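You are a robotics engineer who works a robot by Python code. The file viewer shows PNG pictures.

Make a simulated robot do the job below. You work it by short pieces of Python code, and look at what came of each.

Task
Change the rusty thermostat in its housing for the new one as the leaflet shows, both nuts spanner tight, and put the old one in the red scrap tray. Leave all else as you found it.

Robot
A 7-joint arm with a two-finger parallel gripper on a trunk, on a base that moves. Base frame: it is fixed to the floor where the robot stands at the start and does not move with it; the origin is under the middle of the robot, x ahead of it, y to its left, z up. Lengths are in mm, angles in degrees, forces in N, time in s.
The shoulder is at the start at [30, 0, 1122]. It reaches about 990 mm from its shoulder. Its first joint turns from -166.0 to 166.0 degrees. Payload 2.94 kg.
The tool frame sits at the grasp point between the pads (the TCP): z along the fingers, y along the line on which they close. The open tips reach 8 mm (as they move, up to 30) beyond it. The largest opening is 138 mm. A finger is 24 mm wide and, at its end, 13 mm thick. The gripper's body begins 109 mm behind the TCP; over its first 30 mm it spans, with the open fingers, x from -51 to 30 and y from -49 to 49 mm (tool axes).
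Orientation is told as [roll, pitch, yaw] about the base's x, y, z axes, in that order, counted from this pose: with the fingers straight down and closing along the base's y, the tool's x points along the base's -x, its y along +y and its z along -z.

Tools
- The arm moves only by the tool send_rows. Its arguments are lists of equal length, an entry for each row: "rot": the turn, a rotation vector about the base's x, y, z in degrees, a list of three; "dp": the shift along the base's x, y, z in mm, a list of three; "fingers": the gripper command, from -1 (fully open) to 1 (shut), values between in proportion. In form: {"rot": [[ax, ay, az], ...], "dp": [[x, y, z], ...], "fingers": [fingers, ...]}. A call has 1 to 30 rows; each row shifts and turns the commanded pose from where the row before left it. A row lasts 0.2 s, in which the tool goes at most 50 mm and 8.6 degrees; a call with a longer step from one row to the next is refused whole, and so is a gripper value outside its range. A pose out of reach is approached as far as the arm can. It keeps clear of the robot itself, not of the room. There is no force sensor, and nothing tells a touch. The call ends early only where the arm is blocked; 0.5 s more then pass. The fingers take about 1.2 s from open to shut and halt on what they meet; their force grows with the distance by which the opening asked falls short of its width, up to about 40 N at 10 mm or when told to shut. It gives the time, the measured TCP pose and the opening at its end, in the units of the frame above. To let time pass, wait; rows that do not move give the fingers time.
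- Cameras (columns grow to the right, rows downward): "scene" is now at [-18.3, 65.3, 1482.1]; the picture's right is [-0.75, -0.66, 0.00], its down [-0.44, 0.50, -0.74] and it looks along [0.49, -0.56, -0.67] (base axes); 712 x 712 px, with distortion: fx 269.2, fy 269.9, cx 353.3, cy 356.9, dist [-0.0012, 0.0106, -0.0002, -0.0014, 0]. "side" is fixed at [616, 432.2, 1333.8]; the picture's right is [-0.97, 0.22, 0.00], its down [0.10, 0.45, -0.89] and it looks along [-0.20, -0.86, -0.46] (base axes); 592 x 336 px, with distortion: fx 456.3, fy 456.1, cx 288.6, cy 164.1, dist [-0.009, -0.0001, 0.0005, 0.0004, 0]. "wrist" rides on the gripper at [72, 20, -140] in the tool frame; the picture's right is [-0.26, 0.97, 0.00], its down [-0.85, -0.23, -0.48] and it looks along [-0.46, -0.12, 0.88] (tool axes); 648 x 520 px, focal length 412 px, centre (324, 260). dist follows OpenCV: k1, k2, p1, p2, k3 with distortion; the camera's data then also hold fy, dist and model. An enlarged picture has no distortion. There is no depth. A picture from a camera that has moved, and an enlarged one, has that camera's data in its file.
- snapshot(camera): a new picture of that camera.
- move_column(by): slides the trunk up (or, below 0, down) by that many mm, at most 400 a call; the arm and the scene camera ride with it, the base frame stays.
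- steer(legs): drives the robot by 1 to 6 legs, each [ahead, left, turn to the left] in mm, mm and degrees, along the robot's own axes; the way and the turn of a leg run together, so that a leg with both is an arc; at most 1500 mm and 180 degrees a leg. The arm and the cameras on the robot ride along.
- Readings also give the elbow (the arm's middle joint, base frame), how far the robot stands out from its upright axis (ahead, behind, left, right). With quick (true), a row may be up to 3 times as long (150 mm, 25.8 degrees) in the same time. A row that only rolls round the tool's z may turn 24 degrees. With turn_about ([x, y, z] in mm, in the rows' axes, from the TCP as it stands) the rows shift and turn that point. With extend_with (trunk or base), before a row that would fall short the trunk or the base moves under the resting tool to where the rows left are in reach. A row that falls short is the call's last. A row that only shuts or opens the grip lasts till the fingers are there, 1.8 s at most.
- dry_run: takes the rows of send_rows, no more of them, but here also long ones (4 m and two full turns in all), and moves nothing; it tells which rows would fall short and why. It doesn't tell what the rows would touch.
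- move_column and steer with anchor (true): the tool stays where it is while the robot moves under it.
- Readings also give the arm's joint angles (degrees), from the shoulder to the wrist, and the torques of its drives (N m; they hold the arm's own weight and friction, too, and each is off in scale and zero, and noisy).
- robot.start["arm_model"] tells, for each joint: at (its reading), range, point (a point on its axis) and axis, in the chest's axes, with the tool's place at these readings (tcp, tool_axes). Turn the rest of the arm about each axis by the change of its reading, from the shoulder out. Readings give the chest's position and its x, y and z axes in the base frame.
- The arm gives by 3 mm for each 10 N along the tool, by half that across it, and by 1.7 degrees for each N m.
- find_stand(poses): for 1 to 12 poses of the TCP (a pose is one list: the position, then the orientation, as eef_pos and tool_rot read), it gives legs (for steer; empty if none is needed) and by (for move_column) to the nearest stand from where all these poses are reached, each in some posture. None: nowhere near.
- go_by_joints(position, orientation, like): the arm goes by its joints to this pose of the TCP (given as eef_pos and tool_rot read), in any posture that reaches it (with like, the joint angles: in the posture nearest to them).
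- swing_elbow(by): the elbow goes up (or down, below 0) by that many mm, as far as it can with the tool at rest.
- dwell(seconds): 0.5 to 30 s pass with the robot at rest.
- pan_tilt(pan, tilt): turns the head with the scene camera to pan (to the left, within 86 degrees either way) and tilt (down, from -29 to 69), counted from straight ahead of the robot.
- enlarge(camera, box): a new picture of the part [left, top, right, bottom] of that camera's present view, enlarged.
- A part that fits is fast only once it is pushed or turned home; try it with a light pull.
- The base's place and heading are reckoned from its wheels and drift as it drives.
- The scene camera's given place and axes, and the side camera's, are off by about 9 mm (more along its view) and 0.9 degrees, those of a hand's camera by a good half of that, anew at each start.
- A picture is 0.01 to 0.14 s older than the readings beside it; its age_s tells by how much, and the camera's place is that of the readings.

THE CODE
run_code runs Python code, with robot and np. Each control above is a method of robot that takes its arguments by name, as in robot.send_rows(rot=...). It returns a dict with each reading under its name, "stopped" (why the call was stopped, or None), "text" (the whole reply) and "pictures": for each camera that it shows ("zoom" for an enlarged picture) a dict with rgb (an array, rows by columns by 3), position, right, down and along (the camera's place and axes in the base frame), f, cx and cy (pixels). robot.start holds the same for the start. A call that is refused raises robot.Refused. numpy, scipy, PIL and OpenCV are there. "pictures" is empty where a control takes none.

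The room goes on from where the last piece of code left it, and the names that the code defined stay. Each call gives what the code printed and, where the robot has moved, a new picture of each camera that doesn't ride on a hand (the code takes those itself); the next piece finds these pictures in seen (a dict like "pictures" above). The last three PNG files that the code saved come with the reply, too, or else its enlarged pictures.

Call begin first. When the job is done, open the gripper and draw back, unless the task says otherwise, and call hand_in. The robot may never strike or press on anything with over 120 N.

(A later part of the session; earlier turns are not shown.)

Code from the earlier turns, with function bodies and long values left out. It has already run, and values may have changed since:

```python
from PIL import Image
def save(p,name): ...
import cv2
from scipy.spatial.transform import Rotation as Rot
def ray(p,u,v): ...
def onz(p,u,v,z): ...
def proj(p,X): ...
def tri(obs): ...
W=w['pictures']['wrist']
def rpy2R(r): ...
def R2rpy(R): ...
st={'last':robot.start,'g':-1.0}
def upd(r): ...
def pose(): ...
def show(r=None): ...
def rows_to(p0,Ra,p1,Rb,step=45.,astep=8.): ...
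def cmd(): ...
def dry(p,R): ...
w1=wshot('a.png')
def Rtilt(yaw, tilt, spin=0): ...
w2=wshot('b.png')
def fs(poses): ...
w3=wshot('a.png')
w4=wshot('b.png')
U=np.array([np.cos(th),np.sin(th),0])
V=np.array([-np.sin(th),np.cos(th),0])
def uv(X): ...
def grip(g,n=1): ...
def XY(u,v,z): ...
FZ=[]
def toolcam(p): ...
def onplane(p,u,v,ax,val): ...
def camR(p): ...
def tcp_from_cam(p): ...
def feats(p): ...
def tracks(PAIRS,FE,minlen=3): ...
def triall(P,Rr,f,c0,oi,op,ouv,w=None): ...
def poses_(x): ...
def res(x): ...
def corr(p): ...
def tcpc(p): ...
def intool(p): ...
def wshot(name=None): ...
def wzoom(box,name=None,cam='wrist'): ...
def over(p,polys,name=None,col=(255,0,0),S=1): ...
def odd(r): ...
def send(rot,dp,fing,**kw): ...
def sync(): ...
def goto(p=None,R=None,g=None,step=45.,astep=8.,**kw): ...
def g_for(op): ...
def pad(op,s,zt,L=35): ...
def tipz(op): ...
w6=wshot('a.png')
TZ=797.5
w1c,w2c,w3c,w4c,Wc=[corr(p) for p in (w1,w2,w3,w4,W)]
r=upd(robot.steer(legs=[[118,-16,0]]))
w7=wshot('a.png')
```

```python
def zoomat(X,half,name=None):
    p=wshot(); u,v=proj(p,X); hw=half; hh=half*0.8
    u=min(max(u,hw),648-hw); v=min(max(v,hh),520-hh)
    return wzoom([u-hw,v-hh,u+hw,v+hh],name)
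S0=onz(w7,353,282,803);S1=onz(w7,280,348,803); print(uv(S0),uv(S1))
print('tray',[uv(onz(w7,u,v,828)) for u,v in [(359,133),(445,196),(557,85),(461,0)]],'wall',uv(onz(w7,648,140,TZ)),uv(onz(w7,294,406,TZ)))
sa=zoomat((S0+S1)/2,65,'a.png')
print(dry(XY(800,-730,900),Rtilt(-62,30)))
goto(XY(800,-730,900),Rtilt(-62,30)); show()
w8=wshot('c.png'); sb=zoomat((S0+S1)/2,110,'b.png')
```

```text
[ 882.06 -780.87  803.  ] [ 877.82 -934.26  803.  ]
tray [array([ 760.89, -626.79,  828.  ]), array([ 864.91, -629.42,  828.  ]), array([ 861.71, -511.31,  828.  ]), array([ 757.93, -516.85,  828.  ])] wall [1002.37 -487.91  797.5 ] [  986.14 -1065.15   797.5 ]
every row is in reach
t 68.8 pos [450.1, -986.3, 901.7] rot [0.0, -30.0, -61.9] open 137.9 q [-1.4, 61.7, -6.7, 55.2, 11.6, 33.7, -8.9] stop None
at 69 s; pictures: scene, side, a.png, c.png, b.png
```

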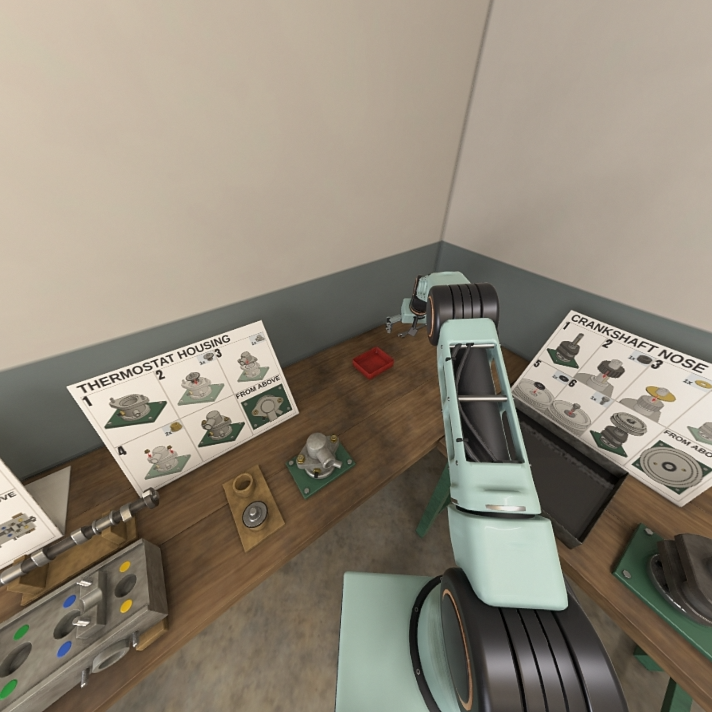

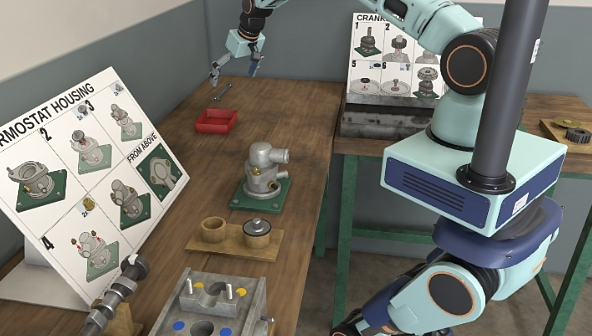

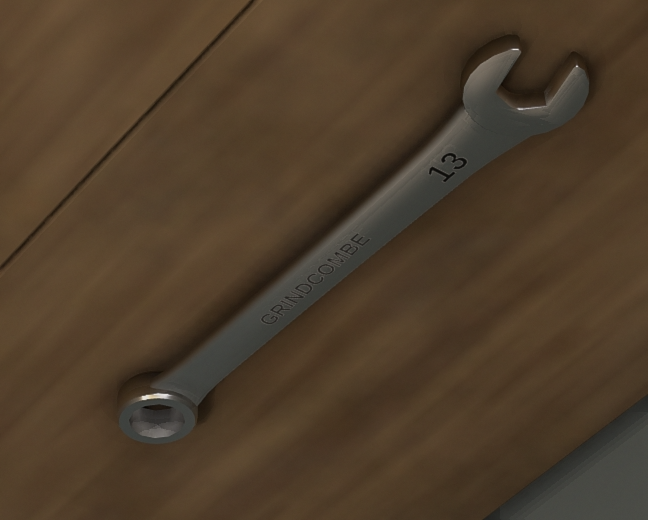

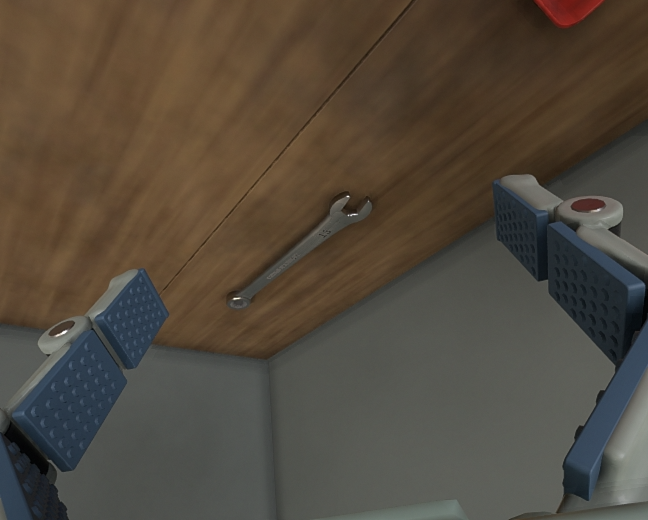

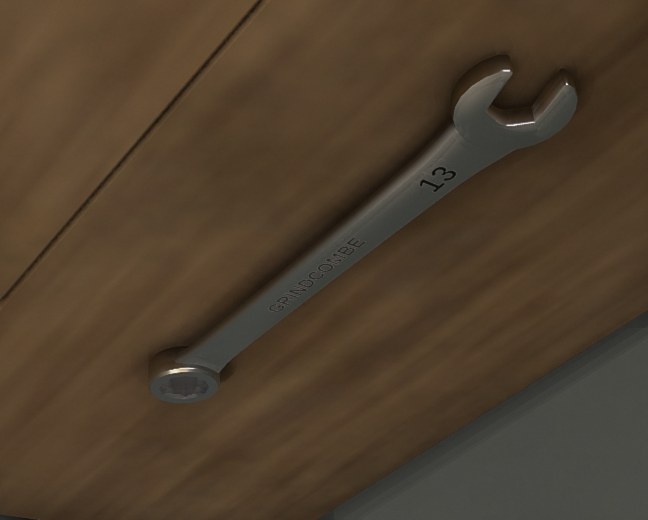

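```python
for n,(pa,pb) in dict(tipA=((519,50),(511,70)),tipB=((581,67),(568,83)),ring=((158,421),(185,385)),t13=((447,167),(438,179))).items():
    X,e=tri([(sa,*pa),(sb,*pb)]); print(n,uv(X),e,uv(onz(sb,*pb,803.5)))
def topview(p,c,z,half=(100,100),s=4,name=None,grid=10,ang=-23):
    # picture: right = -v (table frame), up = +u
    a=np.radians(ang); Uu=np.array([np.cos(a),np.sin(a),0]); Vv=np.array([-np.sin(a),np.cos(a),0])
    W_,H_=int(2*half[0]*s),int(2*half[1]*s)
    jj,ii=np.meshgrid(np.arange(W_),np.arange(H_))
    X=np.array([c[0],c[1],z])+((H_/2-ii)/s)[...,None]*Uu+((W_/2-jj)/s)[...,None]*Vv
    q=proj(p,X.reshape(-1,3)).reshape(H_,W_,2).astype(np.float32)
    im=cv2.remap(p['rgb'],q[...,0],q[...,1],cv2.INTER_CUBIC)
    if grid:
        for k in range(-30,31):
            x_=int(W_/2+k*grid*s); y_=int(H_/2+k*grid*s)
            for m in range(-30,31):
                y2=int(H_/2+m*grid*s)
                if 0<=x_<W_ and 0<=y2<H_: cv2.circle(im,(x_,y2),2 if (k==0 and m==0) else 1,(255,0,0) if (k==0 or m==0) else (0,255,255),-1)
    if name: Image.fromarray(im).save(name)
    return im
topview(sb,XY(880,-860,0),803.5,(110,35),5,'a.png')
for tl in (35,40,45,50,55):
    for v_ in (-785,-810,-830):
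        R=Rtilt(-63,tl); tip=XY(882,v_,800+12*np.sin(np.radians(tl))); p=tip-R[:,2]*29
        print(tl,v_,dry(p,R)[:150].replace('\n',' | '))
```

```text
tipA [ 872.83 -770.91  804.5 ] [0.27, 0.27] [ 873.72 -771.38  803.5 ]
tipB [ 891.55 -770.49  800.49] [0.06, 0.06] [ 888.64 -768.12  803.5 ]
ring [ 877.36 -934.38  805.16] [0.1, 0.1] [ 878.76 -937.19  803.5 ]
t13 [ 882.4  -810.83  805.29] [0.24, 0.24] [ 884.21 -812.43  803.5 ]
35 -785 would fall short: row 1 (row 1: the arm is stretched; short by 17.0 mm and 1.0 degrees; no clear posture reaches the last pose from here; it does with
35 -810 would fall short: row 1 (row 1: the arm is stretched; short by 39.0 mm and 2.0 degrees; no clear posture reaches the last pose from here; it does with
35 -830 would fall short: row 1 (row 1: the arm is stretched; short by 56.0 mm and 2.0 degrees; no clear posture reaches the last pose from here; it does with
40 -785 every row is in reach
40 -810 would fall short: row 1 (row 1: the arm is stretched; short by 12.0 mm and 1.0 degrees; no clear posture reaches the last pose from here; it does with
40 -830 would fall short: row 1 (row 1: the arm is stretched; short by 33.0 mm and 2.0 degrees; no clear posture reaches the last pose from here; it does with
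45 -785 every row is in reach
45 -810 every row is in reach
45 -830 would fall short: row 1 (row 1: the arm is stretched; short by 6.0 mm and 1.0 degrees; the last pose is in reach with the trunk moved by -50.0 mm; wit
50 -785 every row is in reach
50 -810 every row is in reach
50 -830 every row is in reach
55 -785 every row is in reach
55 -810 every row is in reach
55 -830 every row is in reach
at 69 s; pictures: scene, side, a.png
```

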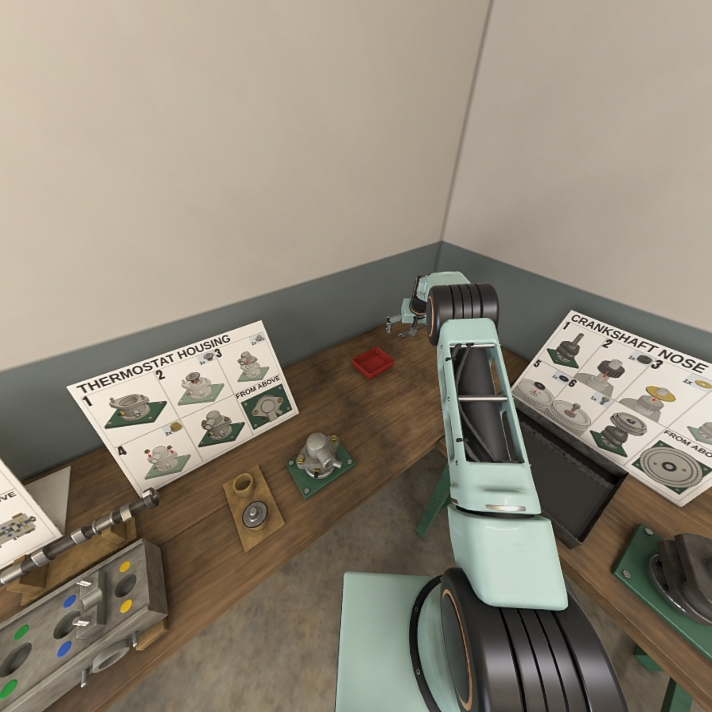

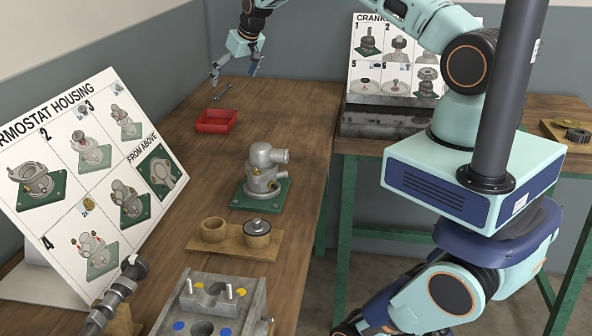

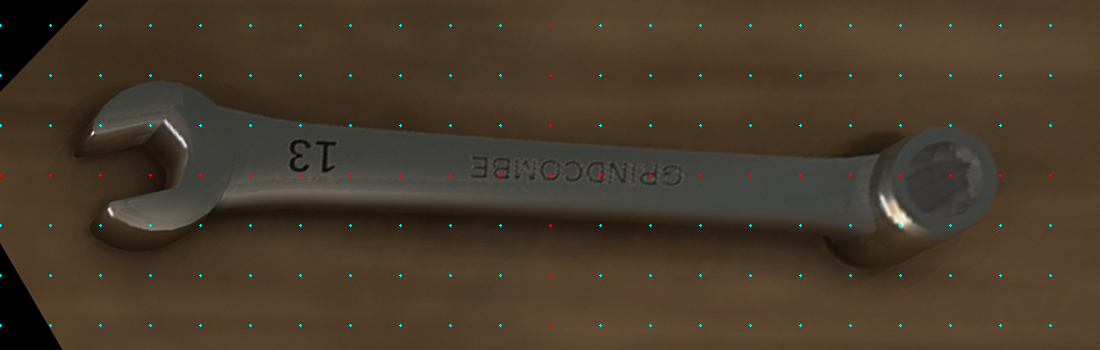

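```python
def dry_path(wps):
    p0,Ra=cmd(); rot=[];dp=[]
    for p,R in wps:
        a_,b_=rows_to(p0,Ra,p,R,300,45); rot+=a_;dp+=b_; p0,Ra=np.array(p,float),R
    return robot.dry_run(rot=[list(map(float,x)) for x in rot],dp=[list(map(float,x)) for x in dp],fingers=[st['g']]*len(rot))['text']
pre=XY(730,-680,950)
for sg in (1,-1):
  for hd in (-80,-90,-100):
    for tl in (55,62):
        R=Rtilt(hd,tl,180); tip=XY(882,-815,799+12*np.sin(np.radians(tl))); p=tip-R[:,2]*29
        print(sg,hd,tl,dry_path([(pre,Rtilt(-62,30)),(pre,Rtilt(-70,30,sg*70)),(pre,Rtilt(hd,40,sg*140)),(pre,Rtilt(hd,tl,sg*180)),(p,R)])[:230].replace('\n',' | '))
```

```text
1 -80 55 every row is in reach
1 -80 62 every row is in reach
1 -90 55 every row is in reach
1 -90 62 every row is in reach
1 -100 55 would fall short: row 7 (row 7: the arm is stretched; short by 31.0 mm and 0.0 degrees; no clear posture reaches the last pose from here; it does with the base 100.0 mm ahead and 0.0 to the left; with extend_with the robot looks f
1 -100 62 would fall short: row 8 (row 8: the arm is stretched; short by 22.0 mm and 0.0 degrees; the last pose is in reach with the trunk moved by -150.0 mm; with extend_with the robot looks for a place from which the rows are in reach)
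-1 -80 55 every row is in reach
-1 -80 62 every row is in reach
-1 -90 55 every row is in reach
-1 -90 62 every row is in reach
-1 -100 55 would fall short: row 7, 8 (row 7: joint 7 at its end (1 is at the shoulder); short by 0.0 mm and 10.0 degrees; no clear posture reaches the last pose from here; it does with the base 100.0 mm ahead and 0.0 to the left; with exten
-1 -100 62 would fall short: row 8, 9 (row 8: joint 7 at its end (1 is at the shoulder); short by 0.0 mm and 10.0 degrees; the last pose is in reach with the trunk moved by -150.0 mm; with extend_with the robot looks for a place from which t
at 69 s; pictures: scene, side
```

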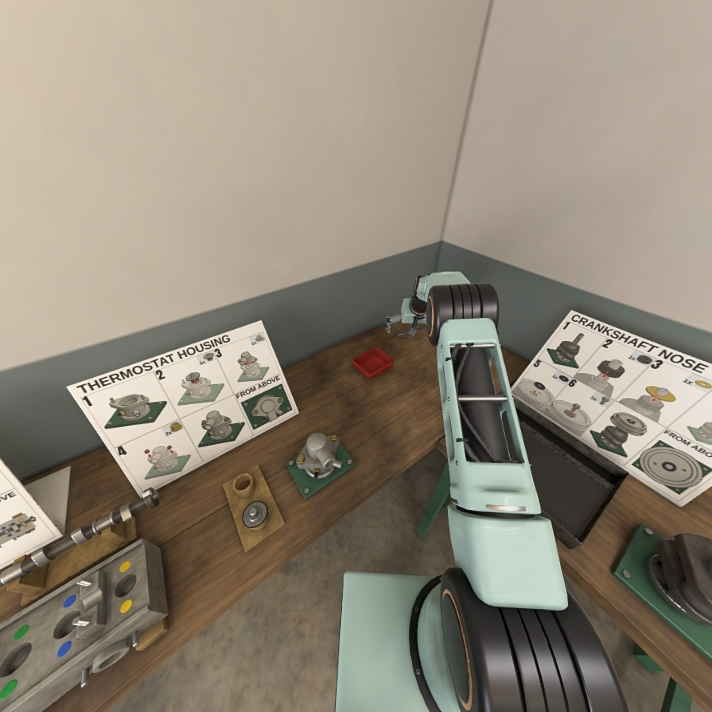

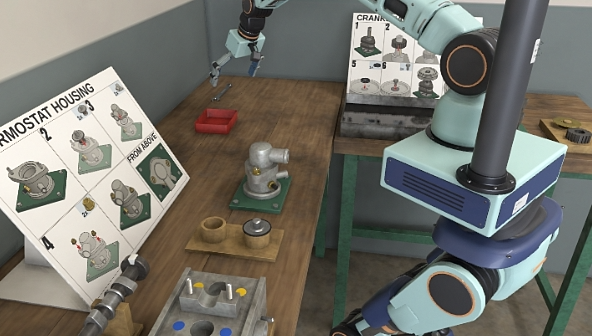

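```python
SP_ORIG=dict(head=XY(883,-781,803),ring=XY(877.4,-934.4,805))
goto(pre,Rtilt(-62,30),g=g_for(44))
goto(pre,Rtilt(-70,30,70)); show()
goto(pre,Rtilt(-90,40,140)); show()
Rg=Rtilt(-90,55,180)
goto(pre,Rg); show()
def tcp_for_corner(C,R,op):
    # low corner of the pads (mid between the two) at C
    xs=R[:,0]*(12 if R[2,0]<0 else -12)
    return np.array(C)-xs-R[:,2]*tipz(op)
Cg=XY(882,-812,TZ)
goto(tcp_for_corner(Cg+[0,0,35],Rg,44),Rg,step=25); show()
w9=wshot('a.png'); sc=zoomat(Cg,90,'b.png')
```

```text
t 72.2 pos [407.4, -911.4, 950.8] rot [-28.4, -9.8, 2.8] open 43.8 q [2.4, 43.0, 3.0, 82.6, -12.6, 25.0, -53.6] stop None
t 74.0 pos [407.4, -911.3, 950.3] rot [-28.2, 29.3, 42.7] open 43.8 q [-14.7, 43.8, -12.8, 87.8, -40.2, 20.1, -70.1] stop None
t 75.7 pos [407.6, -911.6, 951.1] rot [0.3, 55.1, 90.5] open 43.8 q [-48.1, 61.8, -58.0, 97.8, -62.7, -5.9, -59.2] stop None
t 78.0 pos [494.0, -1072.0, 860.1] rot [0.5, 55.1, 90.5] open 43.8 q [-7.6, 86.9, -3.5, 24.0, -53.5, 32.7, -106.9] stop None
at 78 s; pictures: scene, side, a.png, b.png
```

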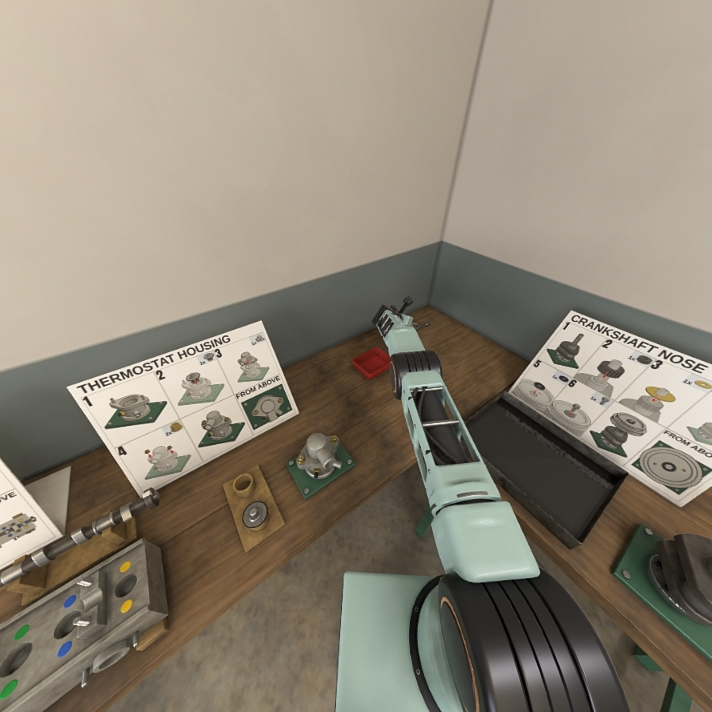

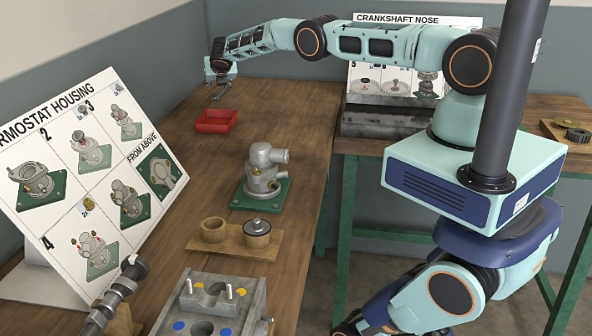

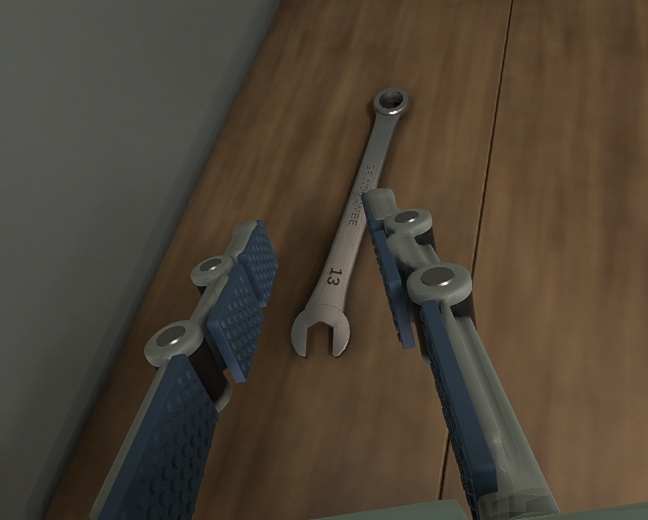

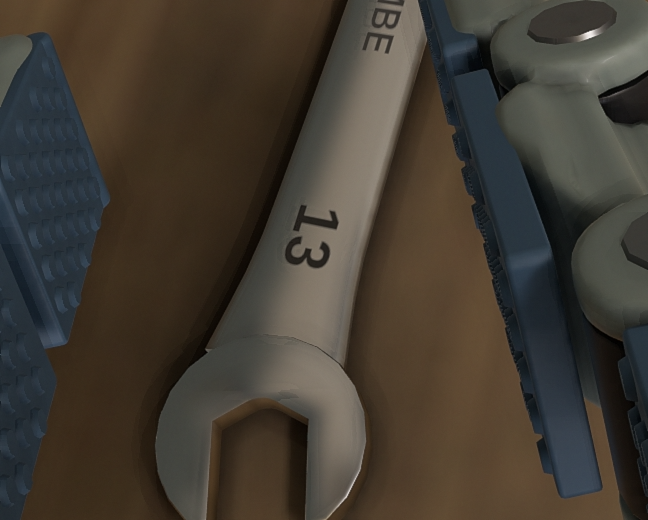

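```python
for n,obs in dict(t13=[(sa,447,167),(sb,438,179),(sc,309,238)],ring=[(sa,158,421),(sb,185,385),(w9,391,99)],crotch=[(sa,528,108),(sb,519,124),(sc,262,400)]).items():
    X,e=tri(obs); print(n,uv(X),e)
def plane_z(pa,pb,c,half=(60,60),zs=np.arange(792,804,0.5)):
    # height at which the wood grain of two views agrees best
    out=[]
    for z in zs:
        A=[cv2.cvtColor(topview(p,c,z,half,2,grid=0),cv2.COLOR_RGB2GRAY).astype(np.float32) for p in (pa,pb)]
        A=[cv2.GaussianBlur(a_,(0,0),1.2)-cv2.GaussianBlur(a_,(0,0),8) for a_ in A]
        out.append((A[0]*A[1]).mean()/A[0].std()/A[1].std())
    k=int(np.argmax(out)); return zs[k],round(float(out[k]),2)
print(plane_z(w8,w9,XY(815,-890,0),(50,30)),plane_z(w7,w9,XY(815,-890,0),(50,30)),plane_z(w7,w8,XY(780,-780,0),(80,50)))
print(tcpc(w9)[0]-st['cmd'][0], Rot.from_matrix(tcpc(w9)[1]@st['cmd'][1].T).as_rotvec(degrees=True))
topview(w9,XY(880,-860,0),803.5,(110,35),5,'a.png');
```

```text
t13 [ 884.05 -812.77  803.27] [0.23, 0.37, 0.19]
ring [ 876.44 -933.78  806.23] [0.62, 0.68, 1.28]
crotch [ 886.13 -785.74  804.41] [0.82, 1.72, 2.54]
(np.float64(797.5), 0.65) (np.float64(796.5), 0.63) (np.float64(803.5), 0.55)
[0.5  0.91 2.14] [0.01 0.21 0.09]
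at 78 s; pictures: a.png
```

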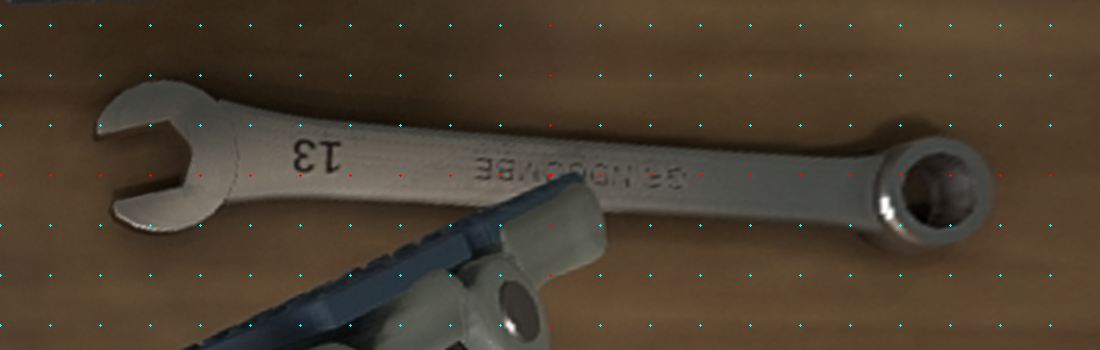

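```python
def actual():
    return tcp_from_cam(robot.snapshot(camera='wrist')['pictures']['wrist'])
Cg=XY(883.5,-814,TZ)
goto(tcp_for_corner(Cg+[0,0,8],Rg,44),Rg,step=10); upd(robot.dwell(seconds=0.5))
e=actual()[0]-st['cmd'][0]; print(e, pose()[0]-st['cmd'][0], st['last']['joint torques'])
goto(tcp_for_corner(Cg+[0,0,-0.5-min(max(e[2],0),2)],Rg,44),Rg,step=3); upd(robot.dwell(seconds=0.5))
e=actual()[0]-st['cmd'][0]; print(e, pose()[0]-st['cmd'][0], st['last']['joint torques'])
wshot('a.png')
for o in (34,26,20,14,8,0): r=grip(g_for(o)); print(r['opening'],end=' ')
upd(robot.dwell(seconds=0.5)); show()
w10=wshot('b.png')
```

```text
NOTE ['out of reach, approached as far as the arm can: row 3 (row 3: the arm is stretched; short by 8.0 mm and 0.0 degrees)']
STOPPED None
Traceback (most recent call last):
  File "code28", line 5, in <module>
    goto(tcp_for_corner(Cg+[0,0,8],Rg,44),Rg,step=10); upd(robot.dwell(seconds=0.5))
    ~~~~^^^^^^^^^^^^^^^^^^^^^^^^^^^^^^^^^^^^^^^^^^^^^
  File "code19", line 58, in goto
    sync(); raise RuntimeError('move fell short')
            ^^^^^^^^^^^^^^^^^^^^^^^^^^^^^^^^^^^^^
RuntimeError: move fell short
at 80 s; pictures: scene, side
```

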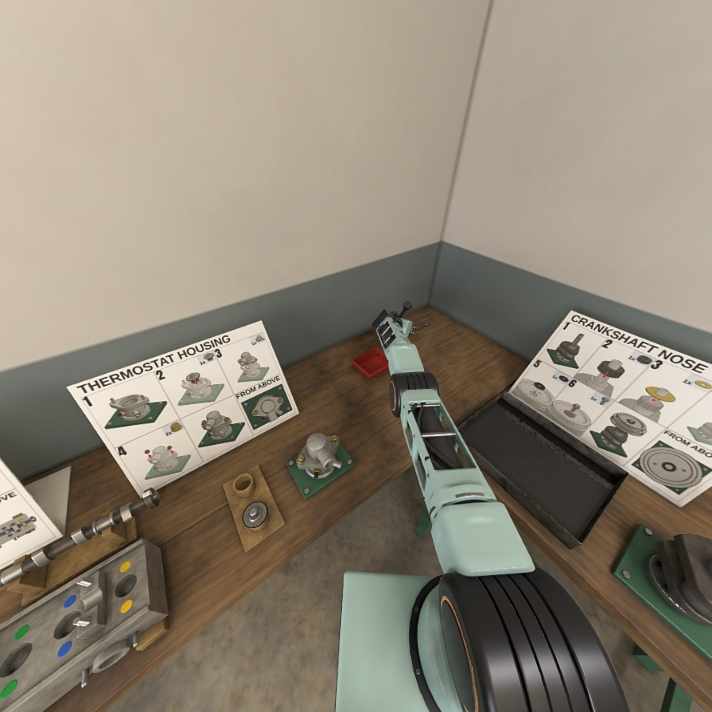

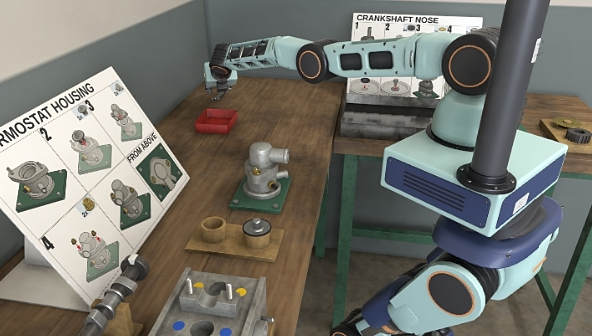

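```python
show()
goto(cmd()[0]+[0,0,45]-15*U+10*V,Rg,step=15); show()
r=upd(robot.move_column(by=-60,anchor=True)); print(r['text']); sync()
for hd in (-86,-88,-90):
    R=Rtilt(hd,55,180); print(hd,dry(tcp_for_corner(Cg+[0,0,-2],R,44),R)[:150])
    print(hd,'+8',dry(tcp_for_corner(Cg+[0,0,-2]+8*U,R,44),R)[:150])
```

```text
t 79.6 pos [494.6, -1073.8, 841.0] rot [0.4, 55.2, 90.5] open 43.8 q [-6.8, 95.3, 0.2, 10.0, -51.4, 36.4, -114.0] stop None
t 80.9 pos [485.4, -1059.9, 885.8] rot [-0.5, 55.1, 89.8] open 43.8 q [-8.8, 76.5, -5.8, 40.8, -59.8, 28.0, -96.9] stop None
t: 82.2
eef_pos: [484.9, -1059.6, 885.3]
tool_rot: [-0.5, 55.1, 89.8]
opening: 43.8
joint angles: [-7.6, 70.4, -2.2, 43.4, -58.7, 30.7, -102.1]
joint torques: [-0.01, -25.49, -1.03, -7.8, -0.89, -0.42, 0.08]
elbow: [298.3, -560.9, 1150.2]
trunk travel left (down, up): [-282.0, 171.0]
robot x, y, heading: [82.1, -245.6, -62.5]
stands out: [952.0, 283.0, 283.0, 283.0]
chest position: [85.5, -244.2, 1061.7]
chest axes: [[0.4614, -0.8872, -0.0002], [0.8872, 0.4614, -0.0001], [0.0002, -0.0002, 1.0]]
head pan, tilt: [3.3, 42.3]
-86 every row is in reach
-86 +8 every row is in reach
-88 every row is in reach
-88 +8 every row is in reach
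-90 every row is in reach
-90 +8 would fall short: row 1 (row 1: the arm is stretched; short by 6.0 mm and 0.0 degrees; the last pose is in reach with the trunk moved by -50.0 mm; wit
at 83 s; pictures: scene, side
```

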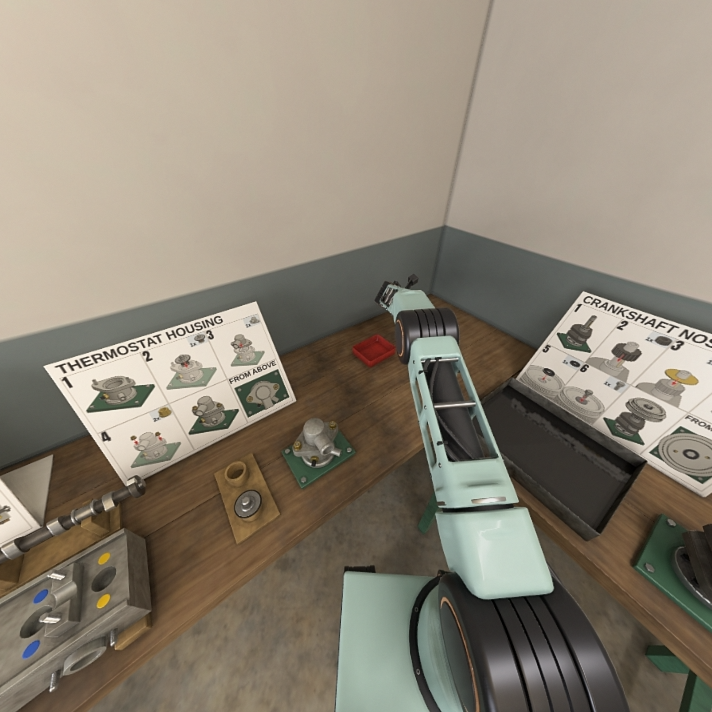

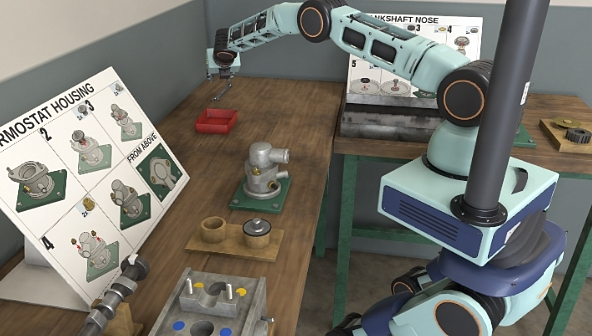

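```python
Rg=Rtilt(-87,55,180)
goto(tcp_for_corner(Cg+[0,0,30],Rg,44),Rg,step=15)
goto(tcp_for_corner(Cg+[0,0,8],Rg,44),Rg,step=8); upd(robot.dwell(seconds=0.5))
e=actual()[0]-st['cmd'][0]; print(e, pose()[0]-st['cmd'][0], st['last']['joint torques'])
goto(tcp_for_corner(Cg+[0,0,-0.5-min(max(e[2],0),2)],Rg,44),Rg,step=3); upd(robot.dwell(seconds=0.5))
e=actual()[0]-st['cmd'][0]; print(e, pose()[0]-st['cmd'][0], st['last']['joint torques'])
wshot('a.png')
for o in (34,26,20,14,8,0): r=grip(g_for(o)); print(r['opening'],end=' ')
upd(robot.dwell(seconds=0.5)); show()
w10=wshot('b.png')
```

```text
[ 0.52  1.96 -1.25] [-0.79  2.49 -2.2 ] [0.09, -25.14, -0.44, -7.68, -0.73, -0.44, 0.02]
[0.45 0.45 2.84] [0.31 1.99 2.7 ] [-0.55, -22.07, 0.14, -5.8, -0.3, -0.55, -0.01]
33.8 26.2 22.3 17.5 16.4 16.4 t 95.7 pos [492.8, -1074.5, 828.1] rot [0.2, 55.2, 92.9] open 16.4 q [-6.1, 81.1, -0.4, 31.3, -57.9, 29.5, -106.8] stop None
at 96 s; pictures: scene, side, a.png, b.png
```

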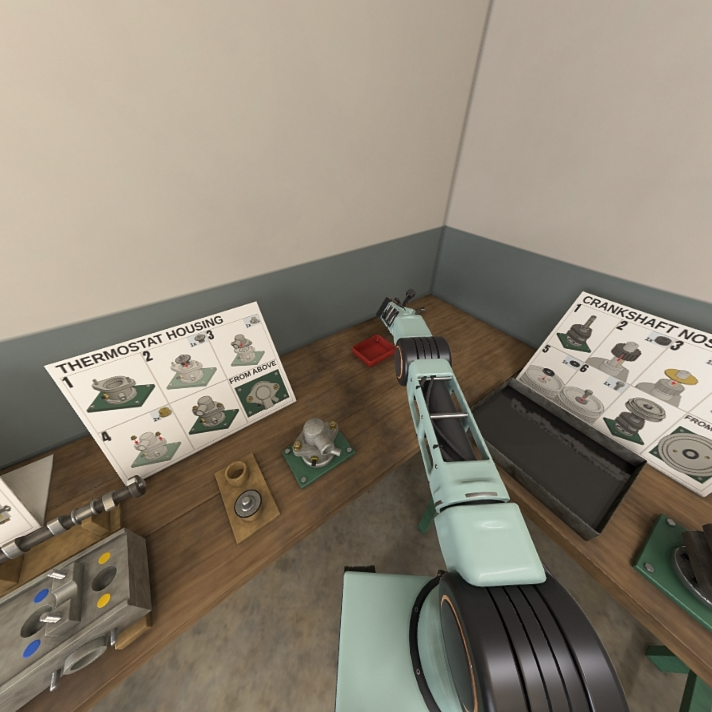

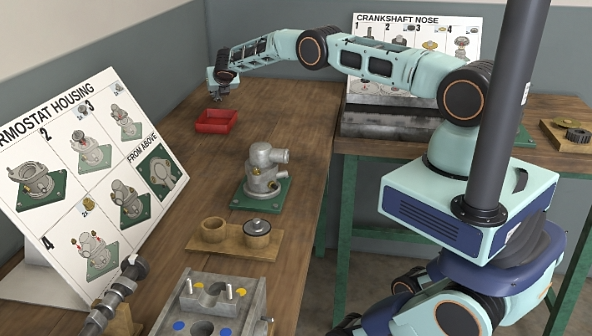

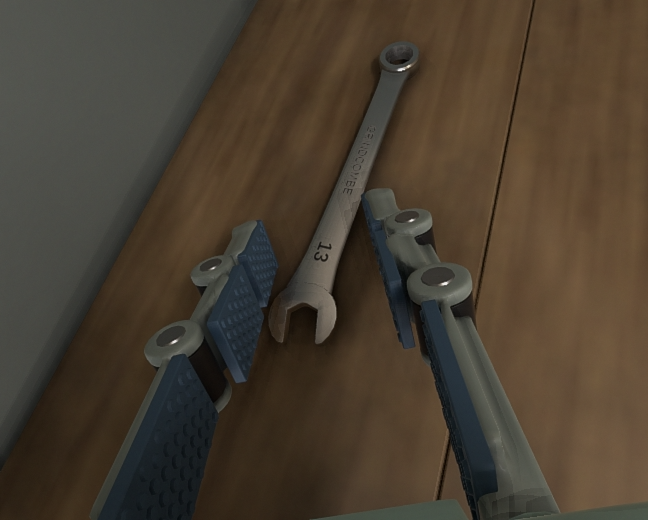

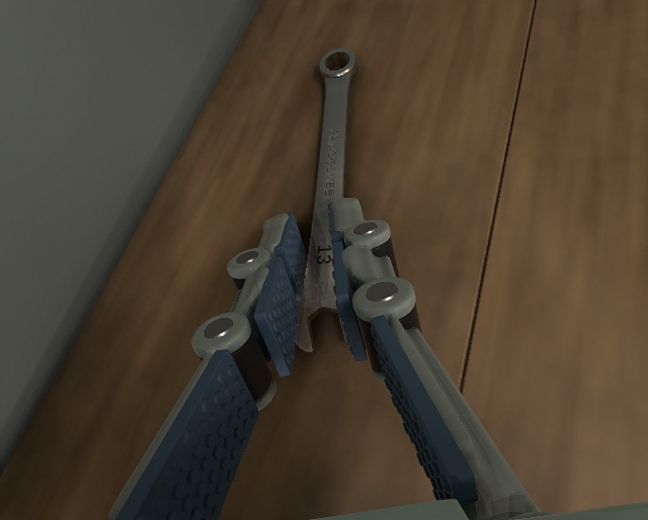

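```python
q=intool(corr(FZ[2][3])) if False else intool(w10)
f2=dict(q); f2['rgb']=FZ[2][3]['rgb']
over(f2,[np.array([[x_,0,26.]]) for x_ in (-140,-120,-100,-80,-60,-40,40,60,70,80)],'a.png',S=2)
goto(cmd()[0]+[0,0,25],step=6); show()
w11=wshot('b.png')
```

```text
t 97.1 pos [493.3, -1074.2, 847.0] rot [0.6, 54.6, 93.5] open 15.6 q [-5.8, 78.0, 0.5, 33.9, -57.1, 30.1, -108.6] stop None
at 97 s; pictures: scene, side, a.png, b.png
```

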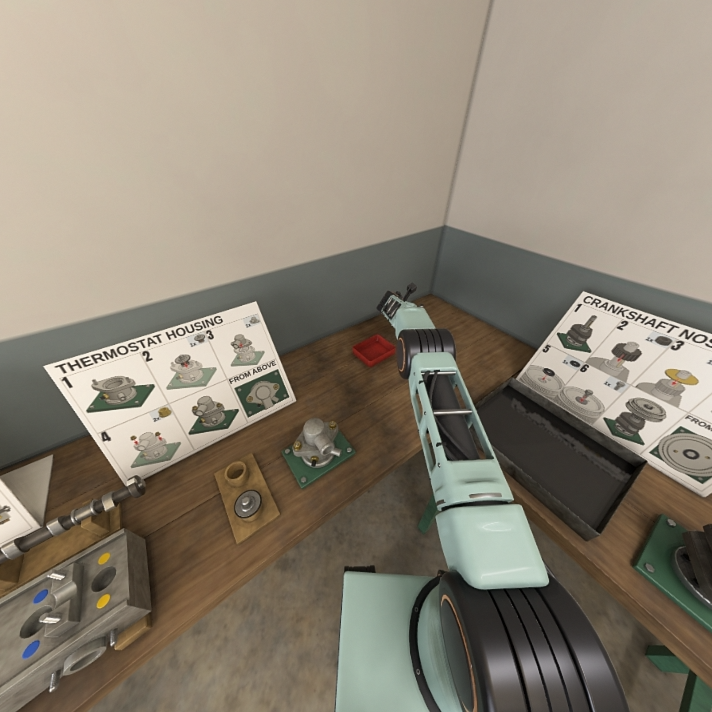

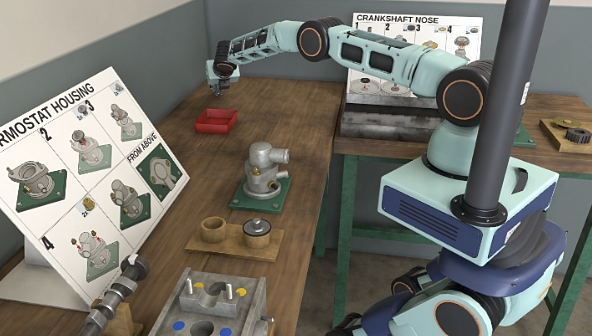

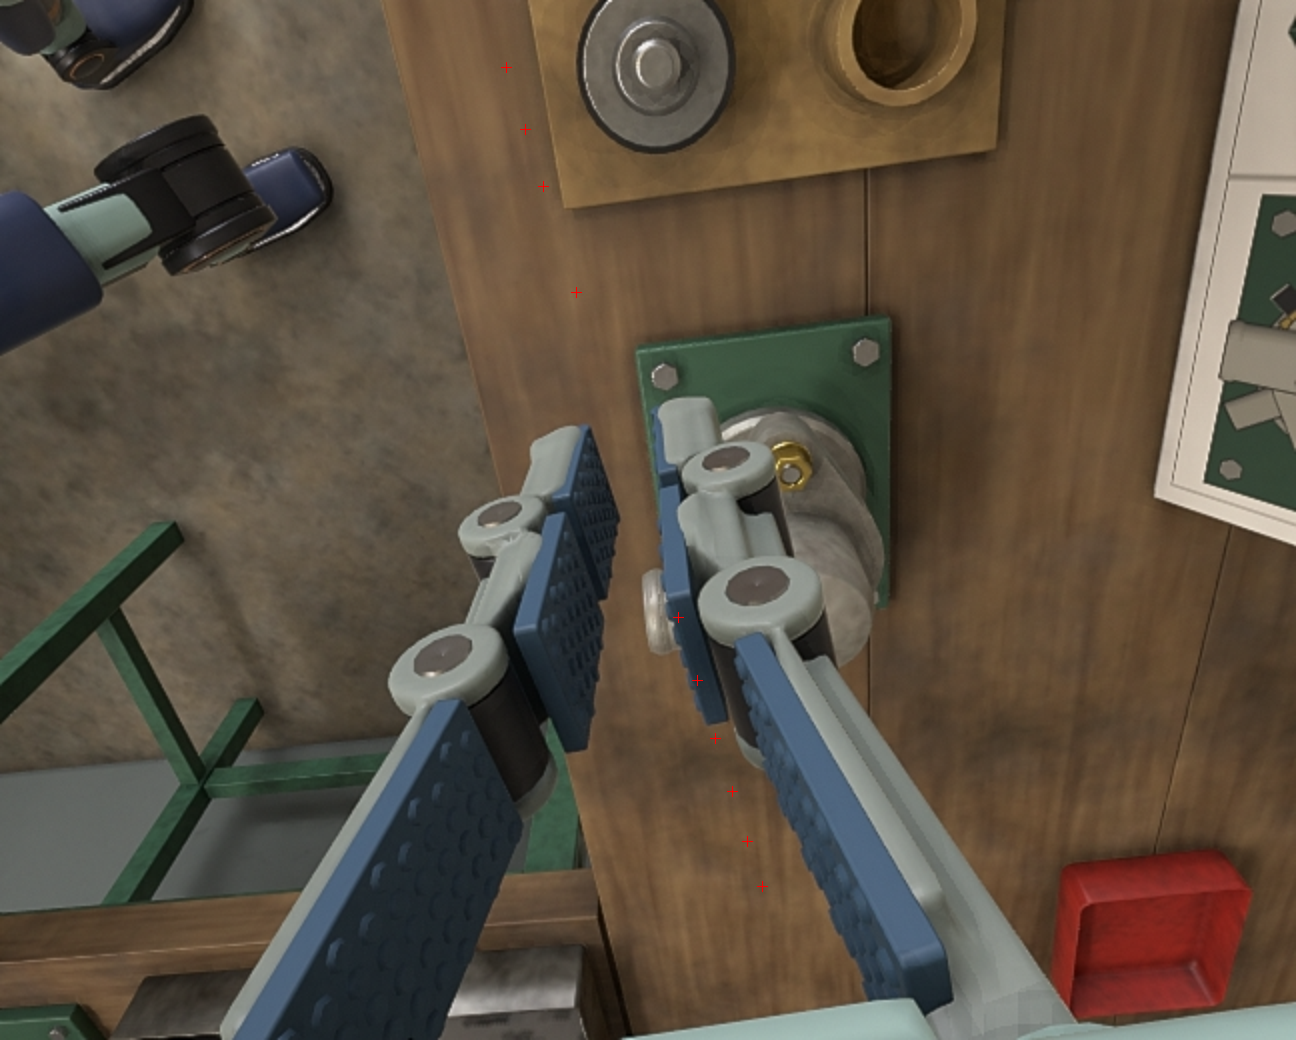

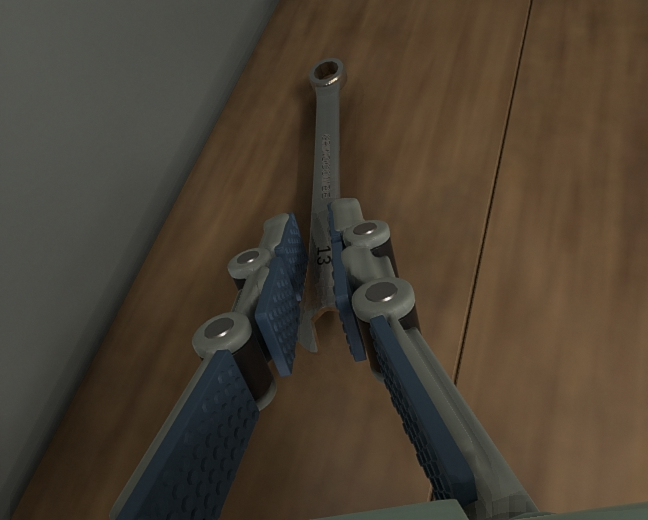

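```python
pA=tcp_for_corner(XY(680,-720,TZ+28),Rg,44); pB=tcp_for_corner(XY(600,-540,TZ+28),Rg,44); pC=tcp_for_corner(XY(600,-540,TZ+2),Rg,44)
t_=dry_path([(pA,Rg),(pB,Rg),(pC,Rg)]); print(t_)
if t_.startswith('every'):
    goto(pA,Rg,step=15); show(); goto(pB,Rg,step=15); show()
    wshot('a.png')
```

```text
every row is in reach
t 100.6 pos [343.5, -909.3, 851.0] rot [0.5, 54.8, 93.5] open 15.6 q [-50.9, 77.8, -71.8, 106.3, -44.4, -28.2, -66.4] stop None
t 103.8 pos [340.8, -712.8, 851.9] rot [0.6, 54.6, 93.3] open 15.6 q [-82.2, 76.2, -73.3, 137.0, -32.9, -28.5, -68.9] stop None
at 104 s; pictures: scene, side, a.png
```

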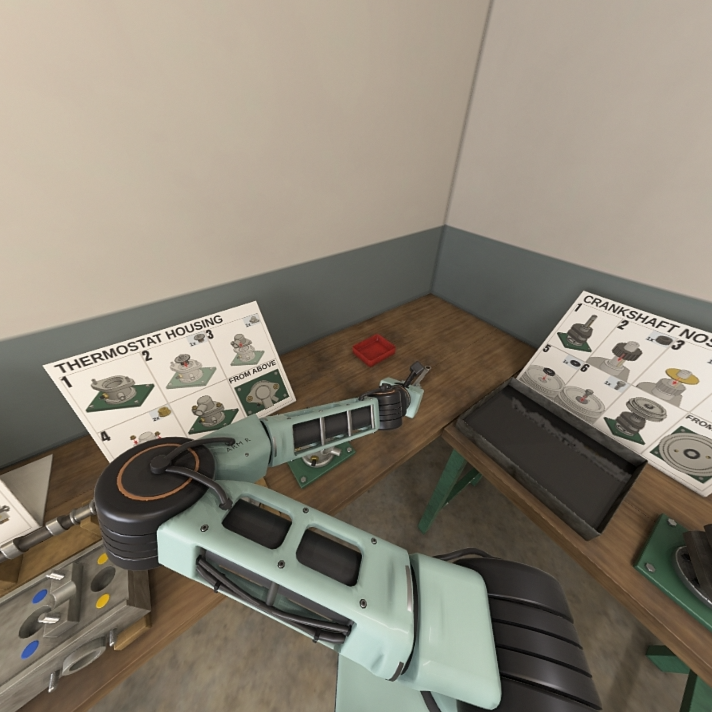

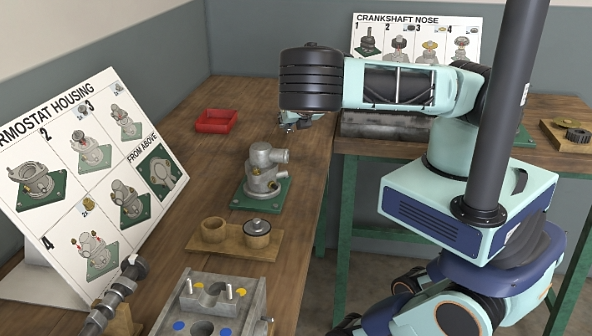

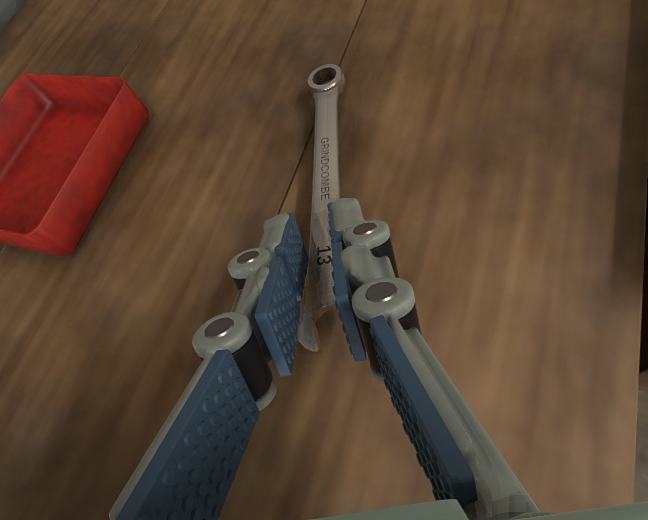

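```python
print(uv(st['last']['elbow']))
goto(pC+[0,0,1.5],Rg,step=5); upd(robot.dwell(seconds=0.5)); print(st['last']['joint torques'])
for o in (14,20,36): grip(g_for(o))
wshot('a.png')
goto(cmd()[0]+[0,0,100],step=20); show(); print(uv(st['last']['elbow']))
Rv=Rtilt(-87,0,180)
print(dry_path([(XY(620,-560,950),Rtilt(-87,25,180)),(XY(620,-560,950),Rtilt(-87,0,150)),(XY(620,-560,950),Rtilt(-87,0,70)),(XY(620,-560,950),Rtilt(-87,0,0))]))
```

```text
[ 476.66    4.18 1136.8 ]
[0.5, -10.52, -3.63, 1.86, -0.43, 0.05, -0.04]
t 108.9 pos [340.9, -709.5, 927.3] rot [0.3, 54.5, 93.3] open 36.6 q [-85.4, 62.5, -81.9, 138.1, -46.2, -22.2, -69.6] stop None
[ 446.54   -3.18 1226.5 ]
every row is in reach
at 109 s; pictures: scene, side, a.png
```

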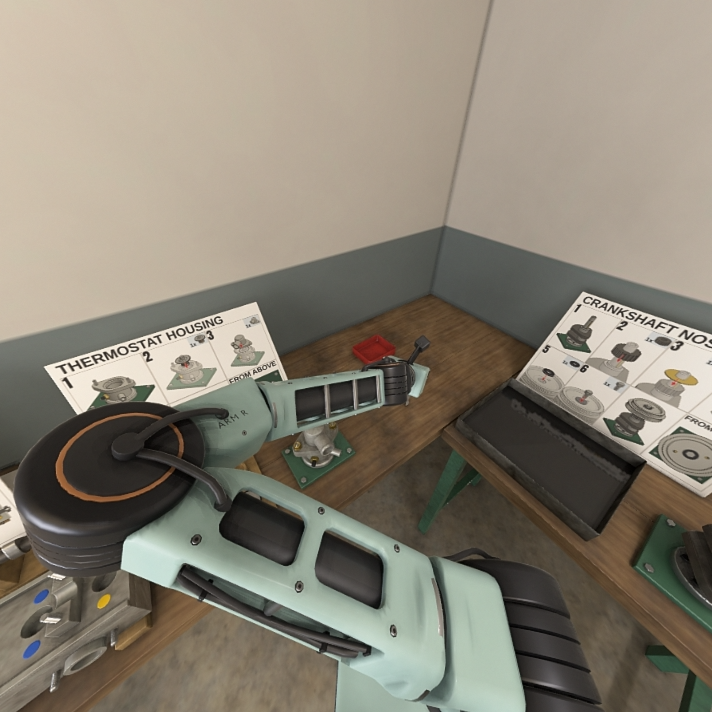

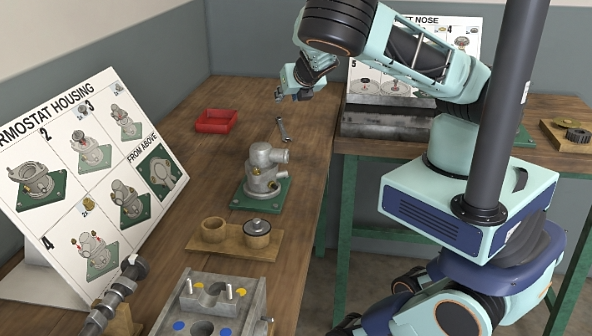

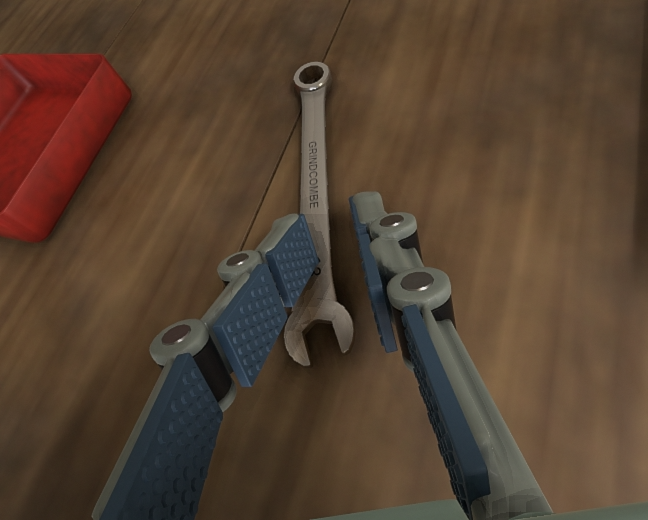

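```python
P=XY(620,-560,960)
goto(P,Rtilt(-87,25,180)); show()
goto(P,Rtilt(-87,0,150)); show()
goto(P,Rtilt(-87,0,70)); show()
goto(P,Rtilt(-87,0,0)); show()
r=upd(robot.move_column(by=60,anchor=True)); show()
r=upd(robot.swing_elbow(by=300)); print(r['text']); sync()
goto(P,Rtilt(-87,0,0),g=g_for(90)); w12=wshot('a.png')
```

```text
t 110.4 pos [350.8, -754.8, 959.2] rot [0.4, 24.6, 93.2] open 36.6 q [-62.7, 48.2, -81.2, 108.8, -122.9, -47.3, -14.7] stop None
t 111.9 pos [352.5, -754.7, 958.5] rot [0.2, -0.1, 63.0] open 36.6 q [-42.2, 55.7, -76.0, 84.0, -126.1, -82.3, 19.5] stop None
t 114.2 pos [352.7, -754.8, 959.0] rot [-0.2, -0.2, -16.7] open 36.6 q [-44.1, 63.8, -86.5, 84.6, -116.2, -89.2, 94.7] stop None
t 116.3 pos [351.9, -755.4, 959.1] rot [0.0, -0.4, -87.0] open 36.2 q [-44.2, 69.9, -93.5, 84.9, -109.7, -94.6, 162.4] stop None
t 117.8 pos [351.6, -754.1, 957.3] rot [0.1, -0.1, -86.8] open 36.2 q [-44.7, 74.5, -90.1, 88.6, -105.3, -90.3, 160.4] stop None
t: 119.1
eef_pos: [352.0, -755.1, 957.5]
tool_rot: [0.1, -0.1, -86.8]
opening: 36.7
joint angles: [-39.9, 54.3, -65.6, 88.6, -128.5, -71.1, 170.1]
joint torques: [-0.3, -15.94, -6.69, -3.88, 0.07, -0.12, 0.03]
elbow: [363.8, -413.5, 1322.3]
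out of reach, approached as far as the arm can: row 1
trunk travel left (down, up): [-342.0, 111.0]
robot x, y, heading: [82.1, -245.6, -62.5]
stands out: [629.0, 283.0, 283.0, 283.0]
chest position: [84.6, -244.7, 1123.4]
chest axes: [[0.4615, -0.8872, -0.0001], [0.8872, 0.4615, -0.0002], [0.0002, 0.0, 1.0]]
head pan, tilt: [3.3, 42.2]
at 120 s; pictures: scene, side, a.png
```

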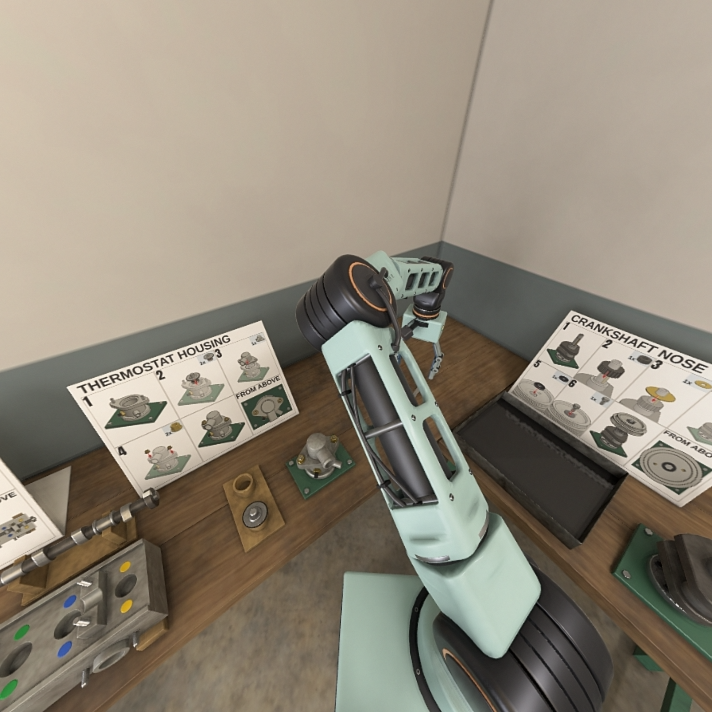

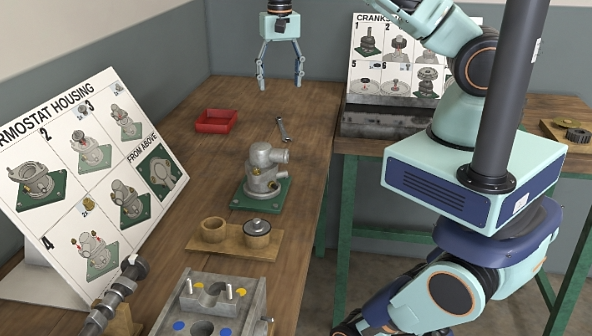

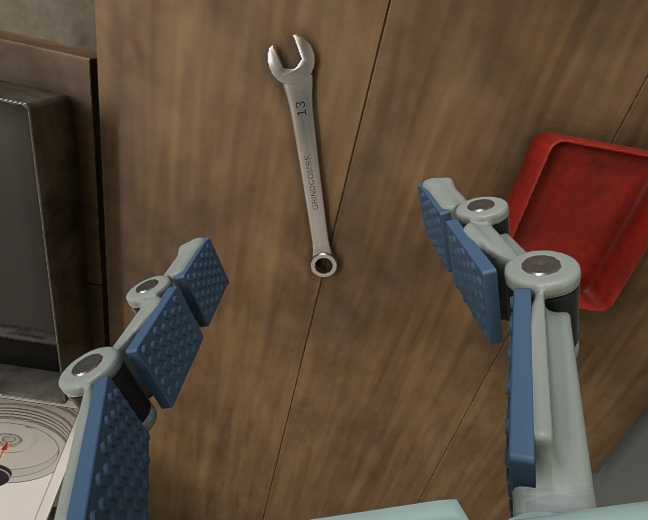

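```python
goto(XY(560,-480,1100),Rtilt(-70,0,0)); show()
def gbj(p,R,like):
    r=upd(robot.go_by_joints(position=[float(a) for a in p],orientation=[float(a) for a in R2rpy(R)],like=like)); print(odd(r)); show()
    st['cmd']=(np.array(p,float),R.copy())
gbj(XY(560,-480,1100),Rtilt(-62,0,0),[0,15,0,95,0,70,0])
upd(robot.dwell(seconds=0.5)); print(actual()[0]-st['cmd'][0])
```

```text
t 121.6 pos [328.7, -661.0, 1096.2] rot [0.1, 0.0, -69.9] open 90.1 q [-61.6, 43.2, -89.4, 98.7, -136.4, -83.3, 153.3] stop None
Traceback (most recent call last):
  File "code35", line 6, in <module>
    gbj(XY(560,-480,1100),Rtilt(-62,0,0),[0,15,0,95,0,70,0])
    ~~~^^^^^^^^^^^^^^^^^^^^^^^^^^^^^^^^^^^^^^^^^^^^^^^^^^^^^
  File "code35", line 4, in gbj
    r=upd(robot.go_by_joints(position=[float(a) for a in p],orientation=[float(a) for a in R2rpy(R)],like=like)); print(odd(r)); show()
          ~~~~~~~~~~~~~~~~~~^^^^^^^^^^^^^^^^^^^^^^^^^^^^^^^^^^^^^^^^^^^^^^^^^^^^^^^^^^^^^^^^^^^^^^^^^^^^^^^^^^^
Refused: it found no way there; nothing moved
at 122 s; pictures: scene, side
```

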